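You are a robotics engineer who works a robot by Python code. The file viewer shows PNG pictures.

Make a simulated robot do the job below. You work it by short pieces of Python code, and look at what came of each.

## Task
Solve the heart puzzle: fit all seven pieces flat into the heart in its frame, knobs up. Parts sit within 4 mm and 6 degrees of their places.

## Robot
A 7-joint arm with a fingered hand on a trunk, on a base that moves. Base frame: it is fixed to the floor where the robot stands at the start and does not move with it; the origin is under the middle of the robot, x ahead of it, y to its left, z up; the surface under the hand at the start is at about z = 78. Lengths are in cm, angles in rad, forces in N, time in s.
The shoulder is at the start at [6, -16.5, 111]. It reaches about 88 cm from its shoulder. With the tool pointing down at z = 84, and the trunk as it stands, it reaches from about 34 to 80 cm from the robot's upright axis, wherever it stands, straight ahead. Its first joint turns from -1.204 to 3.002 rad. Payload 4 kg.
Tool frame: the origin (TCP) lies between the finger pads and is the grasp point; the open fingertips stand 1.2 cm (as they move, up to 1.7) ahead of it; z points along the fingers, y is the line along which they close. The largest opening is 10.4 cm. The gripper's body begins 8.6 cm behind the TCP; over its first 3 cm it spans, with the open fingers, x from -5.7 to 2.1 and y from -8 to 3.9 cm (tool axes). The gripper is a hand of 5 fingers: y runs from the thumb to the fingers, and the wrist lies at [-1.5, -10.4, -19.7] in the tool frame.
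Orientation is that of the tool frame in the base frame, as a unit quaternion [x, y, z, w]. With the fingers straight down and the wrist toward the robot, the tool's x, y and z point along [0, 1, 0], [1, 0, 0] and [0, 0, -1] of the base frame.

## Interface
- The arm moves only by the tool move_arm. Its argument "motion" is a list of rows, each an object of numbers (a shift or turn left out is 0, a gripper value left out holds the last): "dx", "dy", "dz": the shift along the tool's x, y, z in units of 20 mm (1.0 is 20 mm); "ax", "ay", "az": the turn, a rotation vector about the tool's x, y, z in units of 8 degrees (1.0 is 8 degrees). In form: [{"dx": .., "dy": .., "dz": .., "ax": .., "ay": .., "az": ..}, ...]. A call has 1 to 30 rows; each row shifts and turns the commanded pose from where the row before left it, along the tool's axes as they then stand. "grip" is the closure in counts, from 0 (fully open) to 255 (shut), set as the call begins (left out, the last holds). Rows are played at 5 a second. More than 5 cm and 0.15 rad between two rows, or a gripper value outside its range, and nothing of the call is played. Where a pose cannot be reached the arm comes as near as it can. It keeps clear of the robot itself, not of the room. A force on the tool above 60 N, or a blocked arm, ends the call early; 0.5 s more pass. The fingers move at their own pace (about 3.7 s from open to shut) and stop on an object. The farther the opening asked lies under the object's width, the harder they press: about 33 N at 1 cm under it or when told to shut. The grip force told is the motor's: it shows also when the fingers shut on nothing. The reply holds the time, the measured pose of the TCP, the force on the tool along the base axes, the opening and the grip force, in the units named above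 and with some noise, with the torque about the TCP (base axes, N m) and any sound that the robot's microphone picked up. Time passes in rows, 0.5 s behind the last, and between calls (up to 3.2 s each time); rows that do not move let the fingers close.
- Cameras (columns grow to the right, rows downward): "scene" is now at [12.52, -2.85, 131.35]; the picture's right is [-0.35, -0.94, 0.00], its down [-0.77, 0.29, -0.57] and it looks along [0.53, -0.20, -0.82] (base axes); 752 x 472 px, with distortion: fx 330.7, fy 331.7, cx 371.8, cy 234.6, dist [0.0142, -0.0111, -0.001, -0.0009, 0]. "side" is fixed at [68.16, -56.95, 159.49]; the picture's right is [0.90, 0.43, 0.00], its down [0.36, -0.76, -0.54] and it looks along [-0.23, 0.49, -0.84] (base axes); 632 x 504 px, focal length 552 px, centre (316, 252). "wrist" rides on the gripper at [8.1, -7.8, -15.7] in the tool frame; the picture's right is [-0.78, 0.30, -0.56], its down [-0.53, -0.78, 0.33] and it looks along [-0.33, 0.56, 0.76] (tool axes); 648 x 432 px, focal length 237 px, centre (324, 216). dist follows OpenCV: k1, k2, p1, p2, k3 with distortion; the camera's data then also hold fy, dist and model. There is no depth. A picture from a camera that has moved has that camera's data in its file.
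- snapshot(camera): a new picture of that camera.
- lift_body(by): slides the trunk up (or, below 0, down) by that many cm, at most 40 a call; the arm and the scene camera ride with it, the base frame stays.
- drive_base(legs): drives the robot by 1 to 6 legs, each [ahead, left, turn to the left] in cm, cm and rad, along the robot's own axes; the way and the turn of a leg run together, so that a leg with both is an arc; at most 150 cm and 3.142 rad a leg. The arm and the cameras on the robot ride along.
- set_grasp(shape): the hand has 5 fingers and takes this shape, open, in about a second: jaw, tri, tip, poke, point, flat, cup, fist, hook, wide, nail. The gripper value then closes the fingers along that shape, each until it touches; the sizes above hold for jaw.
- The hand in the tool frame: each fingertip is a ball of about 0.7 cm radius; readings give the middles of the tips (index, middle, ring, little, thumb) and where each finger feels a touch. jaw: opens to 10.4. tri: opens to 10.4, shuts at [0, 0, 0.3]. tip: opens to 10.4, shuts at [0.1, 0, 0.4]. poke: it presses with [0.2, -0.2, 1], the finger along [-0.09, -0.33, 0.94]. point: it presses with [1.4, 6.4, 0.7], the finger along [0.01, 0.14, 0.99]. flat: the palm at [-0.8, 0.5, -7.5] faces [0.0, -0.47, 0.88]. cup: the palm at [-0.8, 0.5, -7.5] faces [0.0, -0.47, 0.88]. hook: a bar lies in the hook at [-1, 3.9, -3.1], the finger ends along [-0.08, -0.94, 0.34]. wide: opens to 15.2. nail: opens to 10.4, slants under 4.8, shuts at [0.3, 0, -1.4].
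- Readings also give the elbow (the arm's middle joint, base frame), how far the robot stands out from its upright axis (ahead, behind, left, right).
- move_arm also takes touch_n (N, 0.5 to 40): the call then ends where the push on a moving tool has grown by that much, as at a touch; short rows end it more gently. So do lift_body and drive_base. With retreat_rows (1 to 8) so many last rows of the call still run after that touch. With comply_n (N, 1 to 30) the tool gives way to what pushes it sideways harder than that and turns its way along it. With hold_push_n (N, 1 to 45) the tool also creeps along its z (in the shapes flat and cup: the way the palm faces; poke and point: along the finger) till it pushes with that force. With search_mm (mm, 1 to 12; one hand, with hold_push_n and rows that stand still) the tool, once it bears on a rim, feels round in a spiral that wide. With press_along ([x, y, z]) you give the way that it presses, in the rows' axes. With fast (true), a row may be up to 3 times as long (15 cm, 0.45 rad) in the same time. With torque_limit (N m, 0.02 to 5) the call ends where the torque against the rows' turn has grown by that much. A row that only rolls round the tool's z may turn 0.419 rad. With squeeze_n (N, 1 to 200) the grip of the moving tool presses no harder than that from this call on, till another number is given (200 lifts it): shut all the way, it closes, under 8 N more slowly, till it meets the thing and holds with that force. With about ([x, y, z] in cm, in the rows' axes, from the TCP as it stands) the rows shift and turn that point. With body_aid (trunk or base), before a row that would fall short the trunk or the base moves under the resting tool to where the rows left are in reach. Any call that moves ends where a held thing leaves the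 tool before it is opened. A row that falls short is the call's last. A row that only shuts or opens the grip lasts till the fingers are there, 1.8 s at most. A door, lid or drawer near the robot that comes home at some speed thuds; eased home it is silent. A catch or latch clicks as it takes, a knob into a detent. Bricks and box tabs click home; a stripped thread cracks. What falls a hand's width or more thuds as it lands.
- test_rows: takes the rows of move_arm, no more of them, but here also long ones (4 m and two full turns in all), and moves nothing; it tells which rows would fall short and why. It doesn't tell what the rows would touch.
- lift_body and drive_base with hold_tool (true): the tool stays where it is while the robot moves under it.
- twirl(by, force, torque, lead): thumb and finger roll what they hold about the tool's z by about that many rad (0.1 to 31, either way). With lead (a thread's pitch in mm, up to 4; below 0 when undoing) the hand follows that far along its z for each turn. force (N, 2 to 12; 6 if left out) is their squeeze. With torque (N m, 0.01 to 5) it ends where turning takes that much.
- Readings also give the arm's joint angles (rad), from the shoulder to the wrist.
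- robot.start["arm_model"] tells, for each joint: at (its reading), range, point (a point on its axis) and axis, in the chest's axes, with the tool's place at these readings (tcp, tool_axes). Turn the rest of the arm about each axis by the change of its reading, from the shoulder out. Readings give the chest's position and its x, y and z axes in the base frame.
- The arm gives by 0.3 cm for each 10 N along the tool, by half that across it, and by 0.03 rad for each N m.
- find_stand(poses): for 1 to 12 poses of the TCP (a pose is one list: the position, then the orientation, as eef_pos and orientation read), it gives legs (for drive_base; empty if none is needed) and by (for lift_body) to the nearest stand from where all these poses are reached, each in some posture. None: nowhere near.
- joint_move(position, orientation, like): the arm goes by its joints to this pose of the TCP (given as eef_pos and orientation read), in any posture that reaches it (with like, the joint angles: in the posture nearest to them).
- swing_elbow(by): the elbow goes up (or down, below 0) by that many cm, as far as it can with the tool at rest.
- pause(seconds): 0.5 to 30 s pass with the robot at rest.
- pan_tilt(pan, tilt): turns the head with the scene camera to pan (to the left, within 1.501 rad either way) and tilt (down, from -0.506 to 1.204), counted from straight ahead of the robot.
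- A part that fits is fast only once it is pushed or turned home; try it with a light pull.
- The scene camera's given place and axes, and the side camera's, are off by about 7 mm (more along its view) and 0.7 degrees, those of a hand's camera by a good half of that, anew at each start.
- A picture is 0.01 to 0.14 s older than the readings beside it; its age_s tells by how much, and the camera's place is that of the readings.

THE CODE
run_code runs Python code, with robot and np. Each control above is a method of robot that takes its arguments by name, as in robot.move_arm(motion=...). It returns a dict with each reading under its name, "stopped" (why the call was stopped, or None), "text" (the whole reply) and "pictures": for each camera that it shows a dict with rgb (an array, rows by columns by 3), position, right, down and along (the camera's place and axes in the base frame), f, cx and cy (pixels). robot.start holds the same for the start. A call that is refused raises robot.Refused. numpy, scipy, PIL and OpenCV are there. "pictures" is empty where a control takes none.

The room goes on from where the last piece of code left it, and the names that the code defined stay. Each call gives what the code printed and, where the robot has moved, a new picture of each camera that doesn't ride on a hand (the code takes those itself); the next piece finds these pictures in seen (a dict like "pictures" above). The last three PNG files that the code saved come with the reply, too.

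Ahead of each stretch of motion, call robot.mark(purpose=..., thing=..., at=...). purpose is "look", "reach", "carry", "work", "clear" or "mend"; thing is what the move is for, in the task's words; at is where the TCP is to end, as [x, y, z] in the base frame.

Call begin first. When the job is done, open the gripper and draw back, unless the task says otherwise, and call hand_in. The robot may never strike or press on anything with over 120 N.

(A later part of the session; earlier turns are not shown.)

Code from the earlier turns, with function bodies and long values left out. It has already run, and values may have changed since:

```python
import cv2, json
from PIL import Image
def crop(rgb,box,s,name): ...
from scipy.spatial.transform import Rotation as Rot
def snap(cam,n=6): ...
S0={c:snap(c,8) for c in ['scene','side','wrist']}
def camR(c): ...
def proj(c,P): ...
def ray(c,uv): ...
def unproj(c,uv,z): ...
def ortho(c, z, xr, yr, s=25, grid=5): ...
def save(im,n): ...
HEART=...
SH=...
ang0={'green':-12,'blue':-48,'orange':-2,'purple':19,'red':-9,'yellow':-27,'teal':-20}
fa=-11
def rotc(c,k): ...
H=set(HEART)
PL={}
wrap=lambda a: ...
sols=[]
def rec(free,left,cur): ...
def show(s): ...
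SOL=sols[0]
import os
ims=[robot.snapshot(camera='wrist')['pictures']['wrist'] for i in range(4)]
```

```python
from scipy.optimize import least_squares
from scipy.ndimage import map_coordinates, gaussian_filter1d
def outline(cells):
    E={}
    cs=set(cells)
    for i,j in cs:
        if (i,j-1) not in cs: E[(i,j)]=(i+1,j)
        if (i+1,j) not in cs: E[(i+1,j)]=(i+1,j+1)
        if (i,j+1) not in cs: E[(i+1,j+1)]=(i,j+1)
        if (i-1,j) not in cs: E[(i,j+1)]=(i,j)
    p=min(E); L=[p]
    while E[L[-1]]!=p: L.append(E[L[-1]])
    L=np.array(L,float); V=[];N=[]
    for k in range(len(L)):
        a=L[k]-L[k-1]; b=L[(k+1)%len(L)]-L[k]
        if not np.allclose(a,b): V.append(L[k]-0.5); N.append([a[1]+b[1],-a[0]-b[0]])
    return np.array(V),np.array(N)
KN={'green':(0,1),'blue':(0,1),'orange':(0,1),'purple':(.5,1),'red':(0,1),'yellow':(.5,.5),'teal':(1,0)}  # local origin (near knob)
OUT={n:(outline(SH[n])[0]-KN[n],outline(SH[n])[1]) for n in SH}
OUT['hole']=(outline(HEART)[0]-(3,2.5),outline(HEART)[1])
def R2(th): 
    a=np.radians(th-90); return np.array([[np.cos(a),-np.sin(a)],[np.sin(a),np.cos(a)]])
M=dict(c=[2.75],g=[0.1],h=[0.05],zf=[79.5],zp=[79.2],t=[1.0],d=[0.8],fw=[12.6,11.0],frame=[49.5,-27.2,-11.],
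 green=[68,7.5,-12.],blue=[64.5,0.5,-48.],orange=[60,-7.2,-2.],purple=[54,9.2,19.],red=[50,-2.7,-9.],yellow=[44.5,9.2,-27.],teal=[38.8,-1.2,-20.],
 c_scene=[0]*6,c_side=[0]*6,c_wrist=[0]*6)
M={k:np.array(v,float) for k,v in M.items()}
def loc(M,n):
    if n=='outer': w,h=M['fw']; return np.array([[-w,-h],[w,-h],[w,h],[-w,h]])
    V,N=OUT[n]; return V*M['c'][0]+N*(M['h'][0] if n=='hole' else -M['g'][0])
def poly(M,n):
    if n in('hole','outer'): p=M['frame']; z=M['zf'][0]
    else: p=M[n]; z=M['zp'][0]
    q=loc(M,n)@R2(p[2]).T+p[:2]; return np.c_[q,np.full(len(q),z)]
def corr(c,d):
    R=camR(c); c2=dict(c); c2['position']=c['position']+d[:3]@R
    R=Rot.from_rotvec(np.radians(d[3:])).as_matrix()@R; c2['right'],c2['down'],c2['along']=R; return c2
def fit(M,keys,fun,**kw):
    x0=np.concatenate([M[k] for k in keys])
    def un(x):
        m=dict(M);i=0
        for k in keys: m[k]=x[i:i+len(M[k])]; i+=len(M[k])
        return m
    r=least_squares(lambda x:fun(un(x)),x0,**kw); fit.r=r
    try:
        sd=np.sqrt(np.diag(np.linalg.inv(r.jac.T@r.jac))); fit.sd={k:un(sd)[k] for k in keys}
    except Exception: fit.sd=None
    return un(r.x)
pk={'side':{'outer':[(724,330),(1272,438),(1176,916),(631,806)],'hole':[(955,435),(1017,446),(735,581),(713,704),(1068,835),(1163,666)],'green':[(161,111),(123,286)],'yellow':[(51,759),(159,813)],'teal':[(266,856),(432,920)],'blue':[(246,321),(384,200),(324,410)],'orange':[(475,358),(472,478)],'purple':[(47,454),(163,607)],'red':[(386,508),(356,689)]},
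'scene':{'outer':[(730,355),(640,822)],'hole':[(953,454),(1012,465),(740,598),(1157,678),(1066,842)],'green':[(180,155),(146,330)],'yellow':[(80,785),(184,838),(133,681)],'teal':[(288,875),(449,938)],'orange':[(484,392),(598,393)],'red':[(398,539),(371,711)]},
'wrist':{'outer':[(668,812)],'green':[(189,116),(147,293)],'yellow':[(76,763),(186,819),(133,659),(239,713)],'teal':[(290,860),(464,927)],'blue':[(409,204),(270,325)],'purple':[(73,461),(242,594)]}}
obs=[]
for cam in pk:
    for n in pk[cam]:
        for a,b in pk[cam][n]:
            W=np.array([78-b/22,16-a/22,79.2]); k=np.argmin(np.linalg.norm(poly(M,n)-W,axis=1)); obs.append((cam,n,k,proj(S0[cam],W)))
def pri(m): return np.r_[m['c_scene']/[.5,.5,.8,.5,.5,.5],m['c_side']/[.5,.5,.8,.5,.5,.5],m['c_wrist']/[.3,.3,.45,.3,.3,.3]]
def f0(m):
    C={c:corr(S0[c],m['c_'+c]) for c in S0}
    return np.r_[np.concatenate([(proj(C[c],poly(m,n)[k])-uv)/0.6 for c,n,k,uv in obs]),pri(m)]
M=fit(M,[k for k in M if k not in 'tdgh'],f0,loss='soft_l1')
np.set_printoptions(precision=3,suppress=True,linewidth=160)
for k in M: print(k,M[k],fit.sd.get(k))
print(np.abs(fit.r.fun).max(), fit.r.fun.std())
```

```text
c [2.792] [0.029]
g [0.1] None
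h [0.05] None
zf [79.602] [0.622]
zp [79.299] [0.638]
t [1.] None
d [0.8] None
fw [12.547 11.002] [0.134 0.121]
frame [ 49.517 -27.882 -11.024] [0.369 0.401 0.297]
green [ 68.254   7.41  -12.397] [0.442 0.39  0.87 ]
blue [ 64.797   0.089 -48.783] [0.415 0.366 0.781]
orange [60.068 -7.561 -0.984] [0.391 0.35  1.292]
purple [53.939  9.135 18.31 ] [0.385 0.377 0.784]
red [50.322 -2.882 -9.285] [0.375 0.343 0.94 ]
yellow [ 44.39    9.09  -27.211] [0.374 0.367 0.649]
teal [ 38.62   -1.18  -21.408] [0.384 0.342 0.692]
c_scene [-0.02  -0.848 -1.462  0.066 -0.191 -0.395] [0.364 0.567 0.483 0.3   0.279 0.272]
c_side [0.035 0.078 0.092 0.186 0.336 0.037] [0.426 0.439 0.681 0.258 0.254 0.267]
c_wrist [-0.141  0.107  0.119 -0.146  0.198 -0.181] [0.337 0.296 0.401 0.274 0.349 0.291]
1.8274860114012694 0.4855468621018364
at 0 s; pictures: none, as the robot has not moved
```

```python
HUE={'green':112,'blue':213,'orange':24,'purple':275,'red':357,'yellow':47,'teal':171,'hole':37,'outer':37}
def hue_ok(rgb,n):
    hsv=cv2.cvtColor((rgb.reshape(-1,1,3)/255).astype(np.float32),cv2.COLOR_RGB2HSV)[:,0]
    tol={'orange':9,'yellow':9,'hole':16,'outer':16}.get(n,20)
    smin={'hole':.15,'outer':.15,'orange':.42,'yellow':.42}.get(n,.25)
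    return (np.abs(wrap(hsv[:,0]-HUE[n]))<tol)&(hsv[:,1]>smin)&(hsv[:,2]>(.4 if n in('hole','outer') else .2))
def samp(im,uv): return np.stack([map_coordinates(im[...,k],[uv[...,1],uv[...,0]],order=1,mode='nearest') for k in range(3)],-1)
def sampc(im,uv):
    return cv2.remap(im,uv[...,0].astype(np.float32),uv[...,1].astype(np.float32),cv2.INTER_CUBIC)
def segdist(p,a,b):
    t=np.clip(((p-a)@(b-a))/max((b-a)@(b-a),1e-9),0,1); return np.linalg.norm(p-a-t[:,None]*(b-a),axis=1)
def edges(c,P,n,thick,w=2.0,knobs=(),up=np.array([0,0,1.]),bottom=True,mask=None):
    im=c['rgb'].astype(np.float32); out=[]; sg=-1 if n=='hole' else 1
    for k in range(len(P)):
        A,B=P[k],P[(k+1)%len(P)]; e=(B-A)/np.linalg.norm(B-A); no=sg*np.cross(e,up)
        if min((A-c['position'])@c['along'],(B-c['position'])@c['along'])<3: continue
        vis=(c['position']-A)@no>0
        a,b=proj(c,A),proj(c,B); L=np.linalg.norm(b-a)
        if L<5 or L>2000: continue
        t=(b-a)/L; nn=np.array([t[1],-t[0]])
        if (proj(c,(A+B)/2+.1*no)-proj(c,(A+B)/2))@nn<0: nn=-nn
        wd=(proj(c,(A+B)/2-thick*up)-proj(c,(A+B)/2))@nn
        ss=np.linspace(2/L,1-2/L,max(2,int((L-4)/1.5)+1)); Q=A+ss[:,None]*(B-A); q=proj(c,Q)
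        ok=hue_ok(samp(im,q-nn*(w+1)),n)
        if not vis or wd<0.3: lv=[(0,1.)]
        elif wd>2.4: lv=[(0,.7)]+([(1,.7)] if bottom and n!='outer' else [])
        elif n in('hole','outer') or not bottom: lv=[(0,.25)]
        else: lv=[(1,.5)]
        for lev,wt in lv:
            q=proj(c,Q-lev*thick*up); o=ok&(q[:,0]>4)&(q[:,1]>4)&(q[:,0]<im.shape[1]-5)&(q[:,1]<im.shape[0]-5)
            for kb in knobs:
                k0,k1=kb; d=Q-lev*thick*up-c['position']; d/=np.linalg.norm(d,axis=1)[:,None]
                for f in (0,.25,.5,.75,1):
                    v=k0+(k1-k0)*f-c['position']; o&=np.linalg.norm(np.cross(d,v),axis=1)>0.85+1.5*np.linalg.norm(v)/c['f']
            if mask is not None: o&=~mask[q[:,1].clip(0,im.shape[0]-1).astype(int),q[:,0].clip(0,im.shape[1]-1).astype(int)]
            if not o.any(): continue
            q=q[o]; lo,hi=-w,w
            if vis and wd>2.4:
                if lev==0: hi=min(w,max(wd*.5,1.3))
                else: lo=-min(w,max(wd*.5,1.3))
            ts=np.arange(-w-2,w+2.01,.1); pr=sum(sampc(im,q[:,None]+ts[None,:,None]*nn+t*dd) for dd in(-.7,0,.7))/3
            G=np.linalg.norm(gaussian_filter1d(pr,5,axis=1,order=1),axis=2)*10; sel=(ts>=lo)&(ts<=hi); G=G[:,sel]; tt=ts[sel]
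            j=G.argmax(1); gd=(j>0)&(j<len(tt)-1)&(G.max(1)>7)
            if gd.any(): out.append((k,lev,wt,q[gd]+tt[j[gd]][:,None]*nn))
    return out
def pack(c,E):
    if not E: return None
    uv=np.concatenate([e[3] for e in E]); rep=lambda i:np.concatenate([[e[i]]*len(e[3]) for e in E])
    return dict(k=rep(0),lev=rep(1),wt=rep(2),uv=uv,r=ray(c,uv)@camR(c).T)
def eres(c,P,E,thick,up=np.array([0,0,1.])):
    R=np.array([c['right'],c['down'],c['along']]); off=E['lev'][:,None]*thick*up+c['position']
    l=np.cross((P[E['k']]-off)@R.T,(P[(E['k']+1)%len(P)]-off)@R.T)
    return (l*E['r']).sum(1)/np.linalg.norm(l[:,:2],axis=1)*c['f']*E['wt']
KH=2.5
def knobs(M): return [(np.r_[M[n][:2],M['zp']],np.r_[M[n][:2],M['zp']+KH]) for n in SH]
def overlay(c,polys,box,s,name,pts=()):
    x0,y0,x1,y1=box
    im=cv2.resize(np.ascontiguousarray(c['rgb'][y0:y1,x0:x1]).astype(np.float32),None,fx=s,fy=s,interpolation=cv2.INTER_CUBIC).clip(0,255).astype(np.uint8)
    T=lambda uv:((uv-[x0,y0]+.5)*s-.5)
    for P in polys: cv2.polylines(im,[(T(proj(c,P))*16).astype(np.int32)],True,(0,255,255),1,cv2.LINE_AA,4)
    for uv in pts:
        for p in T(uv): cv2.circle(im,(int(round(p[0])),int(round(p[1]))),1,(255,0,255),-1)
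    save(im,name)
thk=lambda m,n: m['d'][0] if n=='hole' else (1.2 if n=='outer' else m['t'][0])
NAMES=list(SH)+['hole','outer']
for it in range(3):
    EE=[]
    for cam in S0:
        c=corr(S0[cam],M['c_'+cam])
        for n in NAMES:
            E=pack(c,edges(c,poly(M,n),n,thk(M,n),2.0 if it==0 else 1.4,knobs(M)))
            if E: EE.append((cam,n,E))
    def f1(m):
        C={c:corr(S0[c],m['c_'+c]) for c in S0}; PP={n:poly(m,n) for n in NAMES}
        r=np.concatenate([eres(C[c],PP[n],E,thk(m,n)) for c,n,E in EE])/0.3
        return np.r_[r/(1+r*r/2)**.25*.5,pri(m)]
    M=fit(M,list(M),f1)
for k in M: print(k,M[k],fit.sd.get(k))
print(len(fit.r.fun),fit.r.fun.std())
for cam,box,s,nm in [('side',(175,140,515,460),4,'a'),('scene',(200,150,520,320),5,'b'),('wrist',(180,190,450,432),5,'c')]:
    overlay(corr(S0[cam],M['c_'+cam]),[poly(M,n) for n in NAMES],box,s,nm+'.png',[E['uv'] for c,n,E in EE if c==cam])
```

```text
c [2.802] [0.022]
g [0.072] [0.007]
h [0.067] [0.014]
zf [79.586] [0.445]
zp [79.345] [0.449]
t [1.02] [0.025]
d [0.658] [0.04]
fw [12.541 10.999] [0.099 0.088]
frame [ 49.5   -27.855 -11.216] [0.28  0.337 0.208]
green [ 68.307   7.323 -12.532] [0.341 0.277 0.44 ]
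blue [ 64.862   0.071 -48.385] [0.321 0.266 0.38 ]
orange [60.062 -7.62  -2.197] [0.3   0.268 0.556]
purple [54.046  9.067 17.981] [0.286 0.264 0.349]
red [50.35  -2.918 -9.71 ] [0.272 0.254 0.37 ]
yellow [ 44.513   9.084 -26.972] [0.27  0.259 0.459]
teal [ 38.699  -1.233 -21.356] [0.265 0.249 0.342]
c_scene [ 0.093 -0.833 -1.132  0.03  -0.122 -0.504] [0.29  0.292 0.379 0.12  0.161 0.172]
c_side [ 0.129  0.049  0.148  0.224  0.371 -0.047] [0.339 0.391 0.593 0.105 0.138 0.18 ]
c_wrist [-0.259  0.192  0.195 -0.224 -0.031 -0.202] [0.266 0.252 0.328 0.142 0.116 0.163]
2897 0.23484226386711177
at 0 s; pictures: a.png, b.png, c.png
```

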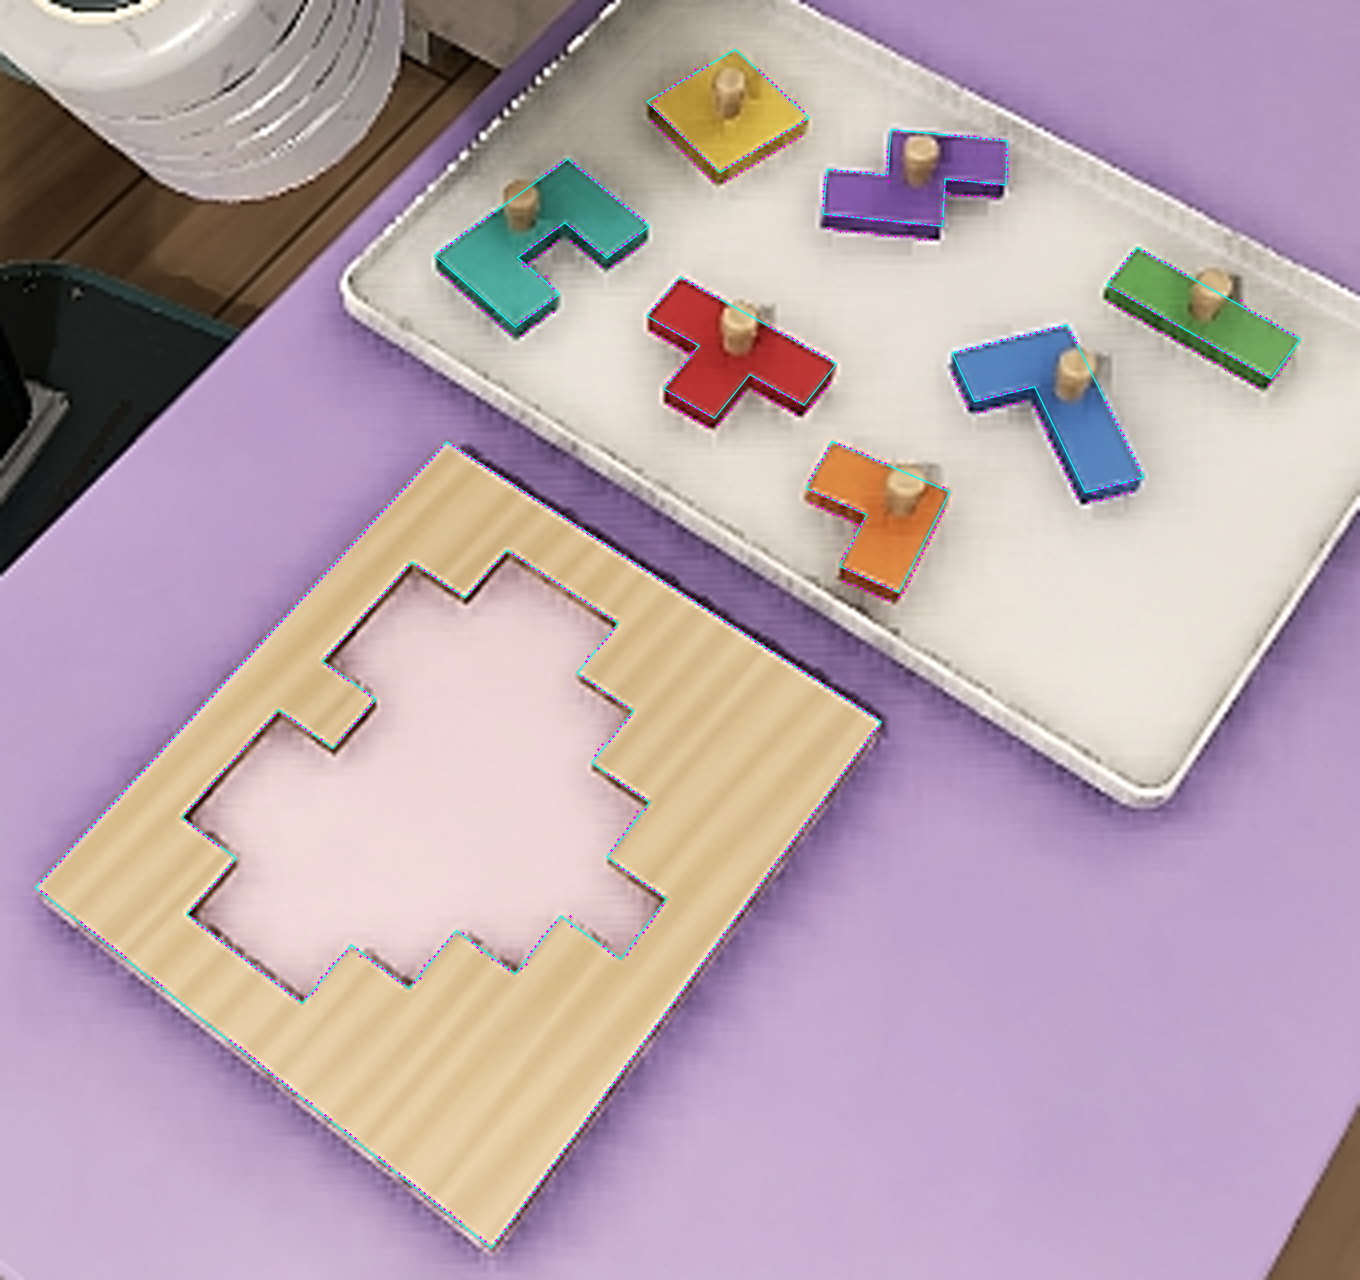

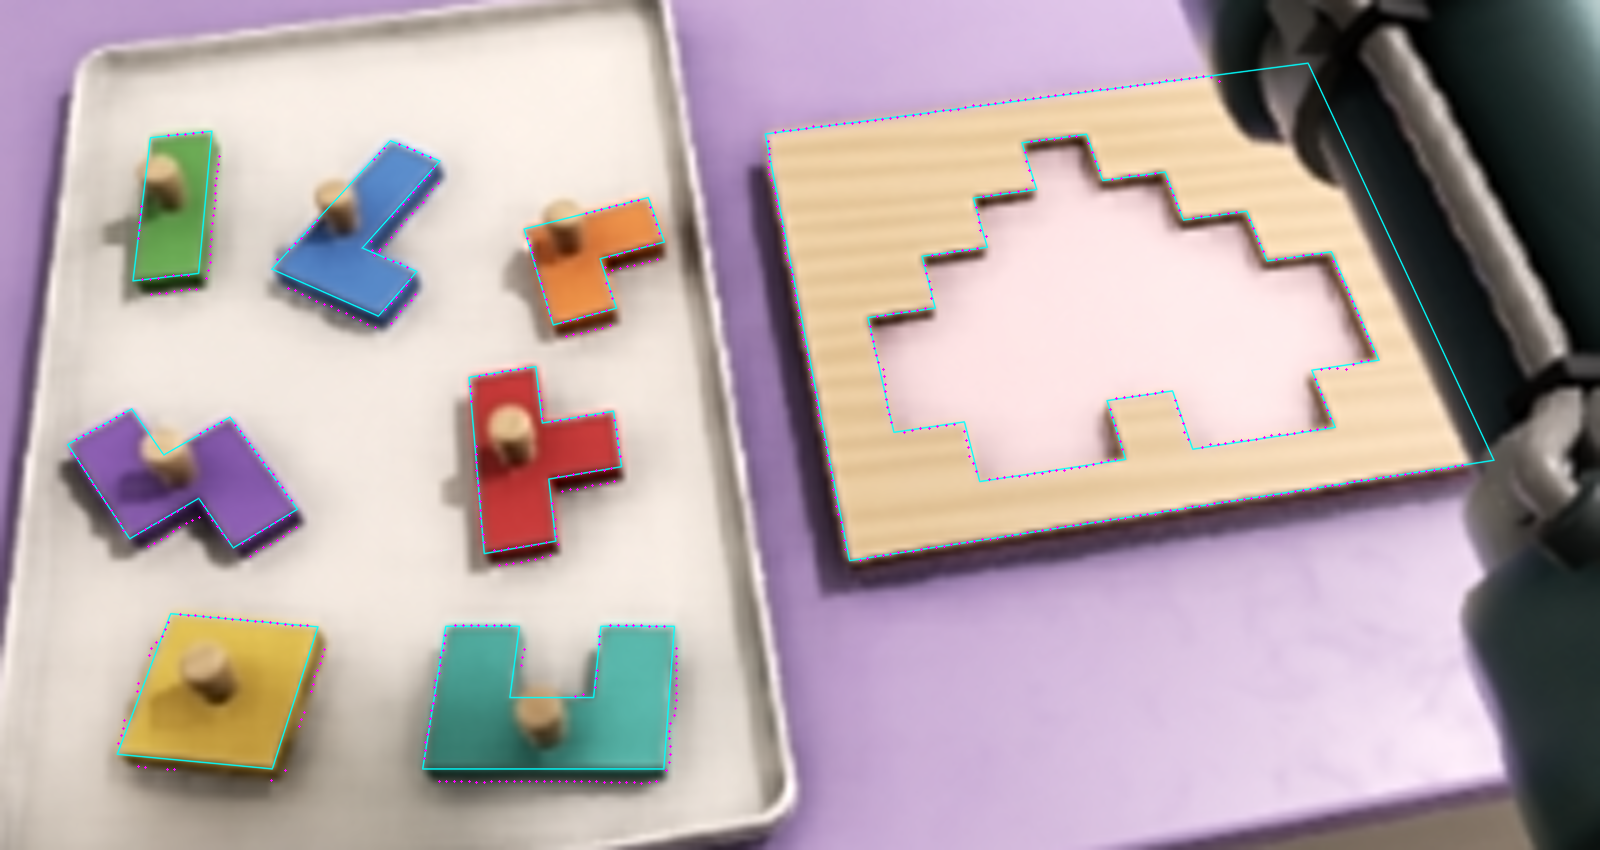

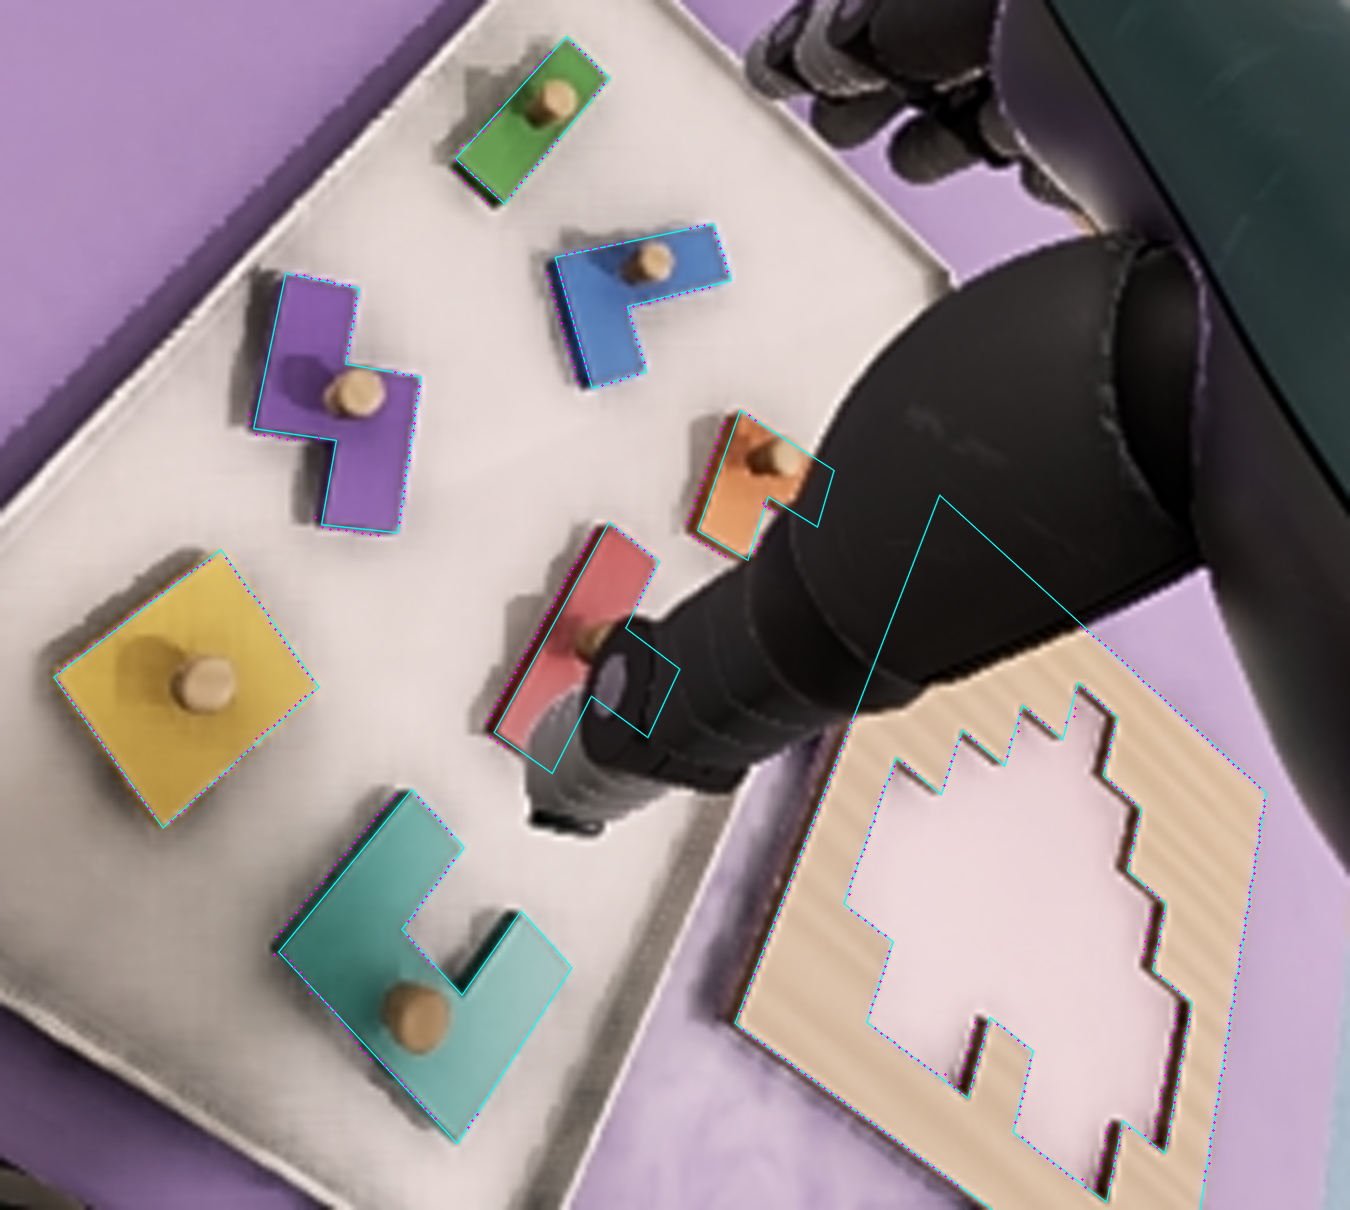

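```python
def px(p,box,s): return (np.array(p,float)+.5)/s-.5+box
kw={'green':(557,100),'blue':(654,262),'purple':(362,393),'yellow':(206,684),'teal':(418,1019),'orange':(787,458)}
ks={'green':(252,150),'blue':(534,190),'orange':(902,223),'purple':(262,592),'red':(818,554),'yellow':(328,936),'teal':(865,1012)}
kd={n:px(p,(275,140),9) for n,p in {'yellow':(741,176),'purple':(1173,327),'teal':(273,432),'red':(765,707)}.items()}
kd.update({n:px(p,(260,120),5) for n,p in {'green':(1092,455),'blue':(921,554),'orange':(709,700)}.items()})
def tri(L):
    A=np.zeros((3,3));b=np.zeros(3)
    for c,uv in L:
        d=ray(c,uv)[0]; d/=np.linalg.norm(d); Q=np.eye(3)-np.outer(d,d); A+=Q; b+=Q@c['position']
    return np.linalg.solve(A,b)
C={c:corr(S0[c],M['c_'+c]) for c in S0}
for n in SH:
    L=[(C['side'],kd[n]),(C['scene'],px(ks[n],(200,165),8))]+([(C['wrist'],px(kw[n],(180,190),5))] if n in kw else [])
    p=tri(L); print(n,p,'local',(p[:2]-M[n][:2])@R2(M[n][2]),p[2]-M['zp'],'com',(np.mean(SH[n],0)-KN[n])*2.8)
AM=robot.start['arm_model']; q0=np.array(AM['at']); RNG=np.array(AM['range']); JP=np.array(AM['point']); JA=np.array(AM['axis']); JA/=np.linalg.norm(JA,axis=1)[:,None]
def rodr(a,t):
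    K=np.array([[0,-a[2],a[1]],[a[2],0,-a[0]],[-a[1],a[0],0]]); return np.eye(3)+np.sin(t)*K+(1-np.cos(t))*K@K
def fk(q,full=False):
    R=np.eye(3);t=np.zeros(3);pts=[];ax=[]
    for i in range(7):
        pts.append(R@JP[i]+t); ax.append(R@JA[i])
        Ri=rodr(JA[i],q[i]-q0[i]); t=R@(JP[i]-Ri@JP[i])+t; R=R@Ri
    p=R@np.array(AM['tcp'])+t; Rt=R@np.array(AM['tool_axes']).T
    return (p,Rt,np.array(pts),np.array(ax)) if full else (p,Rt)
RD=np.array([[0,1,0],[1,0,0],[0,0,-1.]])
def Ry(psi): return Rot.from_euler('z',psi,degrees=True).as_matrix()@RD
def ik(p,R,q,chest,it=60,center=0.0):
    q=np.array(q,float)
    for i in range(it):
        a,Ra,pts,ax=fk(q,True); e=np.r_[(p-chest-a)/30,Rot.from_matrix(R@Ra.T).as_rotvec()]
        J=np.r_[np.cross(ax,a-pts).T/30,ax.T]
        Ji=J.T@np.linalg.inv(J@J.T+1e-3*np.eye(6)); dq=Ji@e
        if center and i<it-8:
            g=np.exp(-(q-RNG[:,0])/.15)-np.exp(-(RNG[:,1]-q)/.15); g/=np.abs(g).sum()+1e-3
            dq+=center*(np.eye(7)-np.linalg.pinv(J)@J)@g
        elif np.linalg.norm(e)<1e-4: break
        q=np.clip(q+dq*min(1,.4/(np.abs(dq).max()+1e-9)),RNG[:,0],RNG[:,1])
    return q,np.linalg.norm(e)
def target(M,n):
    k,a,b,_=SOL[n][1]; l=(np.array(rotc(KN[n],k))+(a,b)-(3,2.5))*M['c'][0]
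    return np.r_[R2(M['frame'][2])@l+M['frame'][:2],wrap(M['frame'][2]+90*k)]
for n in SH: print(n,M[n],target(M,n),wrap(target(M,n)[2]-M[n][2]))
print(fk(np.zeros(7),True))
```

```text
green [68.296  7.306 81.391] local [ 0.019 -0.008] [2.046] com [0. 0.]
blue [64.254  0.698 81.403] local [ 0.037 -0.873] [2.058] com [ 0.7 -0.7]
orange [59.762 -7.939 81.408] local [ 0.33  -0.288] [2.064] com [ 0.933 -0.933]
purple [53.982  9.001 81.577] local [ 0.044 -0.082] [2.232] com [0. 0.]
red [50.285 -3.295 81.642] local [ 0.383 -0.001] [2.297] com [0.7 0. ]
yellow [44.483  9.039 81.487] local [ 0.054 -0.006] [2.142] com [0. 0.]
teal [38.668 -1.152 81.355] local [-0.064 -0.058] [2.011] com [0.   1.12]
green [ 68.307   7.323 -12.532] [  47.036  -33.079 -101.216] -88.6842024654647
blue [ 64.862   0.071 -48.385] [  50.329  -30.875 -101.216] -52.83137223663553
orange [60.062 -7.62  -2.197] [ 44.288 -32.534 -11.216] -9.019224387689832
purple [54.046  9.067 17.981] [ 46.74  -20.167 -11.216] -29.197395614965558
red [50.35  -2.918 -9.71 ] [ 53.622 -28.672  78.784] 88.49401035340225
yellow [ 44.513   9.084 -26.972] [ 50.317 -23.733 -11.216] 15.755889105310189
teal [ 38.699  -1.233 -21.356] [ 45.378 -27.037 168.784] -169.8601298273398
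(array([  2.392, -15.   , -88.012]), array([[ 0.   ,  0.8  , -0.6  ],
       [ 1.   , -0.001, -0.001],
       [-0.001, -0.6  , -0.8  ]]), array([[  5.68 ,  -9.38 ,   0.02 ],
       [  5.672, -16.38 ,   0.028],
       [  5.701, -16.397, -10.172],
       [  7.772, -16.423, -33.966],
       [  5.8  , -16.443, -44.212],
       [  5.862, -16.474, -65.965],
       [  5.87 , -16.476, -71.459]]), array([[ 0.   , -1.   ,  0.001],
       [-1.   , -0.   , -0.003],
       [ 0.003, -0.001, -1.   ],
       [-0.   , -1.   ,  0.001],
       [ 0.003, -0.001, -1.   ],
       [-0.   , -1.   ,  0.001],
       [ 0.003, -0.001, -1.   ]]))
at 0 s; pictures: none, as the robot has not moved
```

```python
KL={n:np.zeros(2) for n in SH}; KL.update(blue=np.array([0.0,-.87]),orange=np.array([.32,-.32]),red=np.array([.37,0]))
def kpos(p,n): return p[:2]+R2(p[2])@KL[n]
marg=lambda q:min((q-RNG[:,0]).min(),(RNG[:,1]-q).min())
def sweep(xy,cz,z=82):
    ch=np.array([.6,-.2,cz]); p=np.r_[xy,z]; res={}
    q=q0.copy(); p0=fk(q0)[0]+ch
    for f in np.linspace(0,1,8): q,e=ik(p0+(p-p0)*f,Ry(45*f),q,ch,25,.08)
    qm=q
    for rng in (range(45,211,15),range(45,-136,-15)):
        q=qm
        for ps in rng:
            q,e=ik(p,Ry(ps),q,ch,35,.08); res[ps]=(marg(q) if e<3e-3 else -1,q)
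    return res
for cz in (111,121,131):
    print('chest',cz); print(' '*14+' '.join('%4d'%p for p in range(-135,211,15)))
    for nm,xy in [(n,M[n][:2]) for n in ('teal','yellow','red','green')]+[('T_'+n,target(M,n)[:2]) for n in('teal','red')]:
        r=sweep(xy,cz); print('%-14s'%nm+' '.join('   .' if r[p][0]<0 else '%4d'%(100*r[p][0]) for p in sorted(r)))
```

```text
chest 111
              -135 -120 -105  -90  -75  -60  -45  -30  -15    0   15   30   45   60   75   90  105  120  135  150  165  180  195  210
teal            41   39   39   39   40   41   31   22   15   10    8   10   14   20   11    .    .    .    .    .    .    .    .    .
yellow          24   22   21   22   24   28   33   40   48   47   43   42   45   50   12    .    .    .    .    .    .    .    .    .
red             28   30   32   35   38   41   44   49   47   43   43   46   51    2    .    .    .    .    .    .    .    .    .   14
green            .    .    .    .    .   12   27   38   47   55   61   46    .    .    .    .    .    .    .    .    .    .    .    .
T_teal          27   28   28   29   29   31   26   23   24   27   33    3    .    .    .    .    .    .    .    .    .    .    .    .
T_red           26   28   31   35   39   45   51   46   50   56   33    .    .    .    .    .    .    .    .    .    .    .    .    .
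chest 121
              -135 -120 -105  -90  -75  -60  -45  -30  -15    0   15   30   45   60   75   90  105  120  135  150  165  180  195  210
teal            42   40   38   37   36   35   34   33   24    6    .    4   18   35   27    .    .    .    .    .    .    .    .    .
yellow          22   20   20   21   24   28   33   40   47   34   23   20   30   51   31    .    .    .    .    .    .    .    .    .
red             32   33   34   36   38   41   45   47   33   22   21   32   53   26    .    .    .    .    .    .    .    .    .   21
green            .    .    .    .    .    .   18   31   41   49   55   46    .    .    .    .    .    .    .    .    .    .    .    .
T_teal          36   36   36   36   38   36   21   13   11   18   35   23    .    .    .    .    .    .    .    .    .   19   35   36
T_red           35   37   40   43   49   48   35   27   28   39   52    .    .    .    .    .    .    .    .    .    .    .    .    .
chest 131
              -135 -120 -105  -90  -75  -60  -45  -30  -15    0   15   30   45   60   75   90  105  120  135  150  165  180  195  210
teal            43   40   37   36   34   34   36   29   14    .    .    .    3   26   33    0    .    .    .    .    .    .    .    .
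yellow          15   15   17   19   23   28   33   38   31   18    3    0   12   36   29    .    .    .    .    .    .    .    .    .
red             34   35   37   38   41   46   46   33   16    1    0   15   38   29    .    .    .    .    .    .    .    .    .    .
green            .    .    .    .    .    .    .    6   26   35   41   25    .    .    .    .    .    .    .    .    .    .    .    .
T_teal          45   45   45   47   43   20    1    .    .    2   18   41    5    .    .    .    .    .    .    .    .    .    .    .
T_red           43   46   50   55   53   37   17    6    8   21   46    .    .    .    .    .    .    .    .    .    .   23   29   38
at 0 s; pictures: none, as the robot has not moved
```

```python
ST={'p':np.array(robot.start['eef_pos'],float),'R':Rot.from_quat(robot.start['orientation']).as_matrix()}
LAST=[robot.start]
def yaw(R): return np.degrees(np.arctan2(R[1,1],R[0,1]))
def mpose(r): return np.array(r['eef_pos'],float),Rot.from_quat(r['orientation']).as_matrix()
def rows_for(poses,p=None,R=None):
    p=ST['p'] if p is None else p; R=ST['R'] if R is None else R; rows=[]
    for p2,Rn in poses:
        d=R.T@(p2-p)/2; a=np.degrees(Rot.from_matrix(R.T@Rn).as_rotvec())/8
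        rows.append(dict(zip(['dx','dy','dz','ax','ay','az'],map(float,np.r_[d,a])))); p,R=p2,Rn
    return rows
def brief(r):
    p,R=mpose(r)
    print('t',r['time_s'],'stop',r['stopped'],'pos',p,'err',p-ST['p'],'yaw %.2f'%yaw(R),'rerr',np.degrees(Rot.from_matrix(R@ST['R'].T).as_rotvec()),'F',r['ft_force'],'w',r['gripper_width'],'gf',r['grasp_force'])
def go(poses,**kw):
    r=robot.move_arm(motion=rows_for(poses),**kw); LAST.append(r)
    ST['p'],ST['R']=np.array(poses[-1][0],float),poses[-1][1]; brief(r)
    if r['stopped']: ST['p'],ST['R']=mpose(r)
    return r
def slerp(Ra,Rb,f): return Rot.from_rotvec(Rot.from_matrix(Rb@Ra.T).as_rotvec()*f).as_matrix()@Ra
ease=lambda s:s*s*(3-2*s)
def line(p,R,n,p0=None,R0=None,e=ease):
    p0=ST['p'] if p0 is None else p0; R0=ST['R'] if R0 is None else R0
    return [(p0+(np.array(p)-p0)*e(i/n),slerp(R0,R,e(i/n))) for i in range(1,n+1)]
def still(n): return [(ST['p'],ST['R'])]*n
KT=np.array([-.25,0,0])   # knob axis in the tool frame when held
def pickpose(n,psi,z):
    R=Ry(psi); return np.r_[kpos(M[n],n),z]-R@KT,R
p,R=pickpose('purple',0,85.5)
print(robot.test_rows(motion=rows_for(line(p,R,11)))['text'])
robot.mark(purpose='reach',thing='purple piece',at=[float(p[0]),float(p[1]),80.9])
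r=robot.set_grasp(shape='tri'); print(r['text'])
r=go(line(p,R,11),grip=165); print(r['text'])
W1=snap('wrist',5); print({k:v for k,v in W1.items() if k!='rgb'})
overlay(corr(W1,M['c_wrist']),[poly(M,n) for n in NAMES],(0,0,648,432),2,'a.png')
```

```text
every row is in reach
fingertips at the last pose, as now bent (base frame): [[59.8, 9.9, 85.3], [59.9, 8.2, 85.2], [59.9, 6.5, 85.6], [59.7, 5.0, 87.5], [48.1, 9.3, 85.3]]
time_s: 0.9
eef_pos: [50.01, 9.33, 106.27]
orientation: [0.707, 0.707, 0.0, -0.001]
ft_force: [1.0, 0.8, 0.2]
wrist_torque: [-0.04, 0.02, 0.0]
gripper_width: 10.21
grasp_force: 0.1
shape: tri
fingertips: [[0.86, 5.9, 0.28], [-0.87, 6.02, 0.44], [-2.5, -0.83, -4.97], [-3.77, -1.01, -5.57], [-0.01, -5.94, 0.19]]
joint angles: [1.644, 0.213, -1.185, 1.81, -2.086, 1.906, -1.744]
elbow: [39.19, -21.89, 113.89]
trunk travel left (down, up): [-60.5, 30.5]
robot x, y, heading: [0.29, -0.08, -0.002]
stands out: [57.7, 24.0, 24.0, 28.4]
chest position: [0.32, -0.2, 111.02]
chest axes: [[1.0, 0.0, -0.0028], [0.0, 1.0, 0.0011], [0.0028, -0.0011, 1.0]]
head pan, tilt: [-0.361, 0.965]
t 4.2 stop None pos [54.08  9.37 85.6 ] err [0.034 0.053 0.1  ] yaw 0.00 rerr [ 0.081  0.081 -0.   ] F [-0.7, 0.4, -0.4] w 3.83 gf 0.1
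time_s: 4.2
eef_pos: [54.08, 9.37, 85.6]
orientation: [0.707, 0.707, 0.0, -0.001]
ft_force: [-0.7, 0.4, -0.4]
wrist_torque: [-0.01, -0.01, -0.02]
gripper_width: 3.83
grasp_force: 0.1
shape: tri
fingertips: [[0.76, 2.45, 0.47], [-0.93, 2.49, 0.31], [-2.48, -0.69, -5.51], [-3.6, -0.81, -6.2], [-0.01, -2.58, 0.18]]
joint angles: [1.421, 0.276, -1.573, 1.768, -2.367, 1.513, -1.623]
elbow: [38.69, -23.75, 106.23]
joints allow a turn about the tool's z of: [5.236, -1.047]
trunk travel left (down, up): [-60.5, 30.5]
robot x, y, heading: [0.29, -0.08, -0.002]
stands out: [60.3, 24.0, 24.0, 29.2]
chest position: [0.36, -0.0, 111.17]
chest axes: [[1.0, 0.0, -0.0029], [0.0, 1.0, 0.0013], [0.0029, -0.0013, 1.0]]
head pan, tilt: [-0.361, 0.965]
{'position': array([ 46.39,  17.4 , 101.41]), 'right': array([ 0.297, -0.777,  0.554]), 'down': array([-0.778, -0.534, -0.331]), 'along': array([ 0.554, -0.333, -0.763]), 'f': 236.6, 'cx': 324.0, 'cy': 216.0, 'age_s': 0.023, 'sd': 3.1492066383361816}
at 4 s; pictures: scene, side, a.png
```

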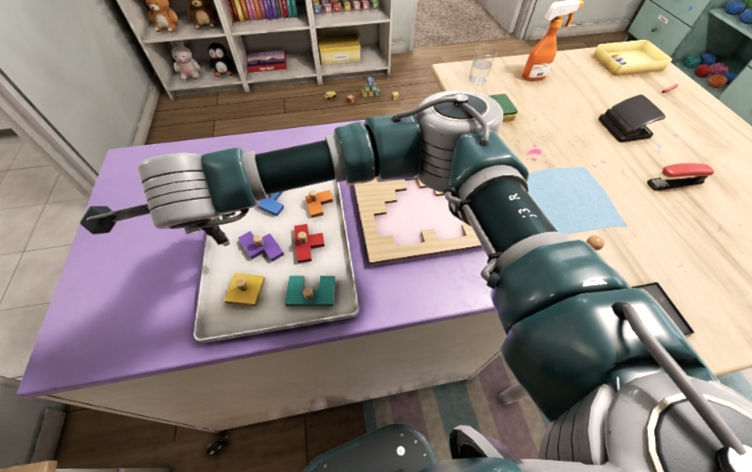

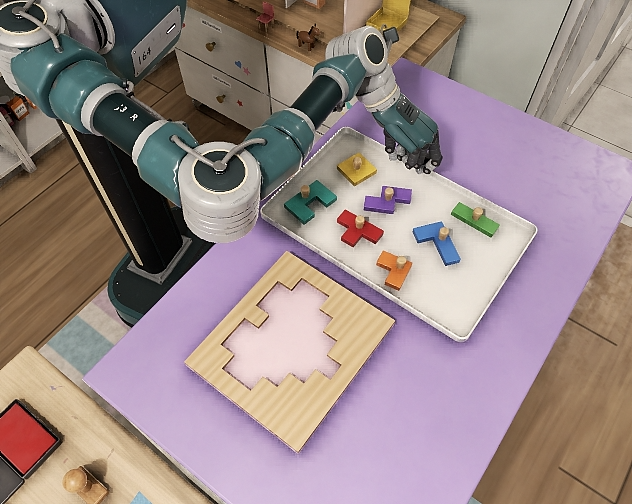

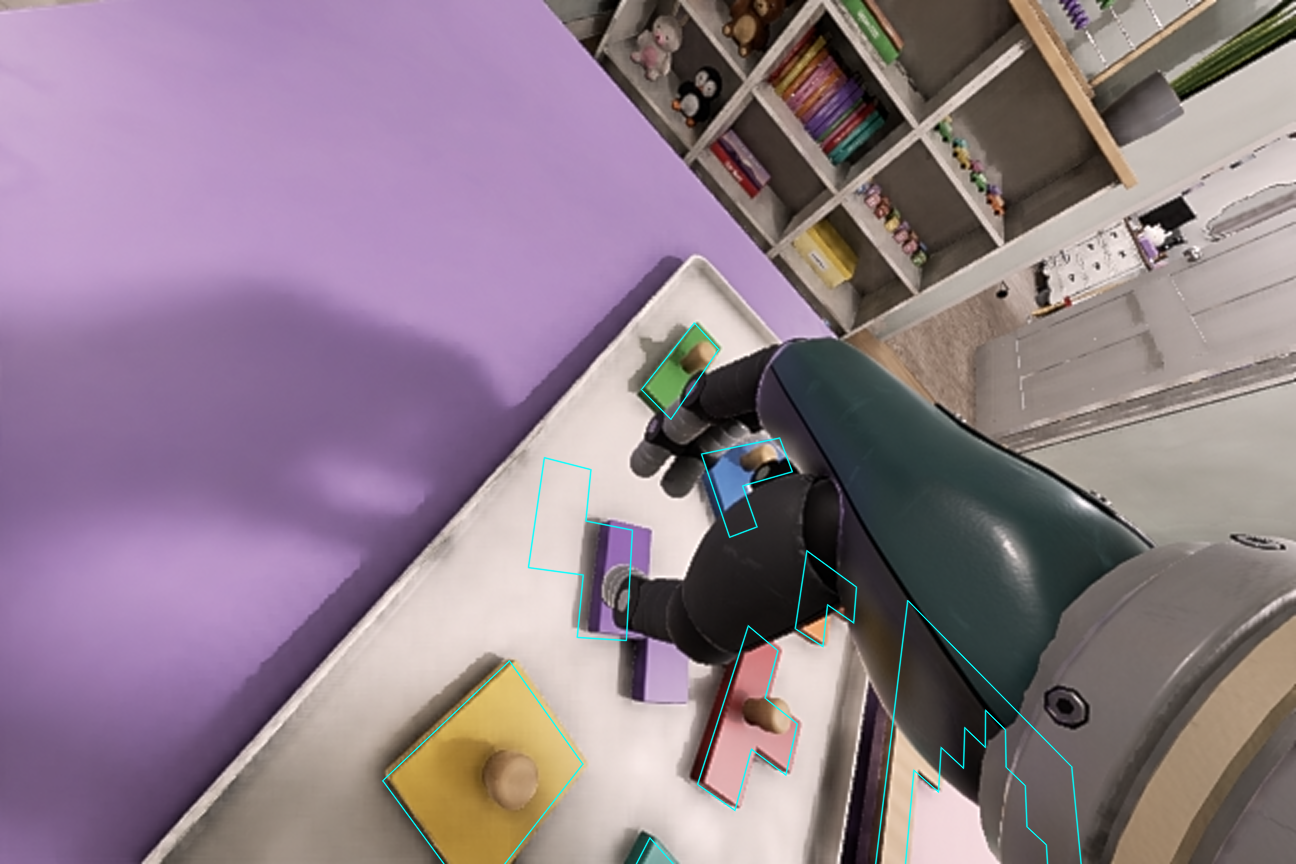

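```python
S1={'wrist':W1,'side':snap('side',3),'scene':snap('scene',3)}
def polyp(M,n,p,z):
    q=loc(M,n)@R2(p[2]).T+p[:2]; return np.c_[q,np.full(len(q),z)]
def coarse(c,n,z,xr=(32,76),yr=(-16,18),s=8):
    im=ortho(c,z-.25,xr,yr,s,0); mk=hue_ok(im.astype(np.float32),n).reshape(im.shape[:2])
    if n=='purple': mk&=cv2.cvtColor(im,cv2.COLOR_RGB2HSV)[...,1]>110
    mk=mk.astype(np.float32)*2-1; best=(-1e9,)
    for th in range(-180,180,3):
        T=np.zeros((14*s+1,14*s+1),np.uint8); q=loc(M,n)@R2(th).T
        cv2.fillPoly(T,[((7-q[:,::-1])*s*16).astype(np.int32)],1,8,4)
        sc=cv2.matchTemplate(cv2.copyMakeBorder(mk,7*s,7*s,7*s,7*s,cv2.BORDER_CONSTANT,value=-1),T.astype(np.float32),cv2.TM_CCORR)/T.sum()
        i,j=np.unravel_index(sc.argmax(),sc.shape); v=sc.max()-1e-4*abs(wrap(th-M[n][2]))*3
        if v>best[0]: best=(v,xr[1]-i/s,yr[1]-j/s,th)
    return np.array(best[1:]),best[0]
M['purple0']=M['purple'].copy()
M['purple'],sc=coarse(corr(S1['side'],M['c_side']),'purple',M['zp'][0]); print(M['purple'],sc)
def handmask(c):
    hsv=cv2.cvtColor((c['rgb']/255).astype(np.float32),cv2.COLOR_RGB2HSV)
    m=((hsv[...,2]<.45)&(hsv[...,1]*hsv[...,2]<.06)).astype(np.uint8)
    m=cv2.morphologyEx(m,cv2.MORPH_OPEN,np.ones((5,5),np.uint8))
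    cv2.fillPoly(m,[np.array([(379,190),(390,170),(418,168),(575,270),(648,266),(648,432),(495,432),(490,396),(450,365),(417,303),(400,240),(380,215)],np.int32)],1)
    return cv2.dilate(m,np.ones((7,7),np.uint8))>0
# views: (camera name, picture, [(shape name, pose key, z key)])
tray=lambda names,**kw:[(n,kw.get(n,n),'zp') for n in names]
FR=lambda key='frame':[('hole',key,'zf'),('outer',key,'zf')]
VIEWS=[(c,S0[c],tray(SH,purple='purple0')+FR()) for c in S0]+[('wrist',W1,tray(SH))]+[(c,S1[c],tray(SH)+FR()) for c in('side','scene')]
def gather(M,views,w):
    EE=[]
    for cam,pic,objs in views:
        c=corr(pic,M['c_'+cam]); mk=handmask(pic) if cam=='wrist' else None
        kb=[(np.r_[kpos(M[k],n),M[z]],np.r_[kpos(M[k],n),M[z]+2.2]) for n,k,z in objs if n in SH]; L=[]
        for n,k,z in objs:
            E=pack(c,edges(c,polyp(M,n,M[k],M[z][0]),n,thk(M,n),w,kb,mask=mk))
            if E: L.append((n,k,z,E))
        EE.append(L)
    return EE
rob=lambda r:r/(1+r*r/2)**.25*.5
def BA(M,views,keys,ws=(2.5,1.8,1.4),extra=lambda m:[]):
    for w in ws:
        EE=gather(M,views,w)
        def f(m):
            r=[]
            for (cam,pic,_),L in zip(views,EE):
                c=corr(pic,m['c_'+cam]); r+=[eres(c,polyp(m,n,m[k],m[z][0]),E,thk(m,n)) for n,k,z,E in L]
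            return np.r_[rob(np.concatenate(r)/.3),pri(m),extra(m)]
        M=fit(M,keys,f,max_nfev=15)
    for (cam,pic,_),L in zip(views,EE):
        c=corr(pic,M['c_'+cam]); print(cam,{n:(len(E['k']),round(float(np.median(np.abs(eres(c,polyp(M,n,M[k],M[z][0]),E,thk(M,n))))),2)) for n,k,z,E in L})
    BA.EE=EE; return M
M=BA(M,VIEWS,list(M),ws=(3,2,1.4))
for k in M: print(k,M[k],fit.sd.get(k))
overlay(corr(W1,M['c_wrist']),[poly(M,n) for n in SH],(180,150,440,432),5,'a.png',[e[3]['uv'] for e in BA.EE[3]])
overlay(corr(S1['side'],M['c_side']),[poly(M,n) for n in NAMES],(175,130,515,460),4,'b.png')
```

```text
[52.5    4.375 15.   ] 0.4119863371745993
scene {'green': (42, 0.05), 'blue': (73, 0.09), 'orange': (56, 0.09), 'purple': (77, 0.09), 'red': (80, 0.07), 'yellow': (43, 0.13), 'teal': (91, 0.11), 'hole': (178, 0.05), 'outer': (198, 0.08)}
side {'green': (86, 0.06), 'blue': (90, 0.04), 'orange': (78, 0.08), 'purple': (92, 0.13), 'red': (95, 0.05), 'yellow': (84, 0.06), 'teal': (110, 0.06), 'hole': (255, 0.03), 'outer': (332, 0.03)}
wrist {'green': (48, 0.15), 'blue': (75, 0.07), 'orange': (24, 0.06), 'purple': (56, 0.08), 'red': (45, 0.07), 'yellow': (95, 0.29), 'teal': (83, 0.14), 'hole': (209, 0.06), 'outer': (154, 0.04)}
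wrist {'green': (38, 0.12), 'blue': (23, 0.07), 'orange': (15, 0.05), 'purple': (69, 0.17), 'red': (87, 0.16), 'yellow': (196, 0.18)}
side {'green': (86, 0.06), 'blue': (90, 0.05), 'orange': (78, 0.07), 'purple': (94, 0.11), 'red': (94, 0.06), 'yellow': (84, 0.07), 'teal': (110, 0.07), 'hole': (257, 0.03), 'outer': (331, 0.03)}
scene {'blue': (38, 0.09), 'orange': (56, 0.09), 'purple': (75, 0.09), 'red': (80, 0.08), 'yellow': (39, 0.1), 'teal': (93, 0.07), 'hole': (130, 0.07), 'outer': (126, 0.06)}
c [2.777] [0.007]
g [0.076] [0.004]
h [0.068] [0.01]
zf [80.124] [0.303]
zp [79.881] [0.302]
t [1.035] [0.015]
d [0.667] [0.038]
fw [12.431 10.919] [0.028 0.025]
frame [ 49.459 -27.767 -11.492] [0.267 0.252 0.179]
green [ 68.216   6.953 -12.9  ] [0.265 0.256 0.343]
blue [ 64.787  -0.192 -48.584] [0.261 0.253 0.323]
orange [60.005 -7.769 -2.416] [0.259 0.25  0.4  ]
purple [52.635  4.522 15.711] [0.26  0.245 0.311]
red [ 50.4    -3.069 -10.032] [0.258 0.245 0.265]
yellow [ 44.662   8.843 -27.918] [0.261 0.244 0.242]
teal [ 38.845  -1.336 -21.645] [0.258 0.244 0.276]
c_scene [-0.212 -0.972 -0.912 -0.135 -0.391 -0.694] [0.261 0.259 0.331 0.095 0.132 0.152]
c_side [ 0.295 -0.231  0.48   0.253  0.459 -0.336] [0.313 0.311 0.311 0.076 0.12  0.153]
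c_wrist [-0.141  0.387  0.269 -0.34  -0.426 -0.393] [0.249 0.237 0.32  0.098 0.061 0.143]
purple0 [54.089  8.767 17.678] [0.262 0.246 0.333]
at 4 s; pictures: a.png, b.png
```

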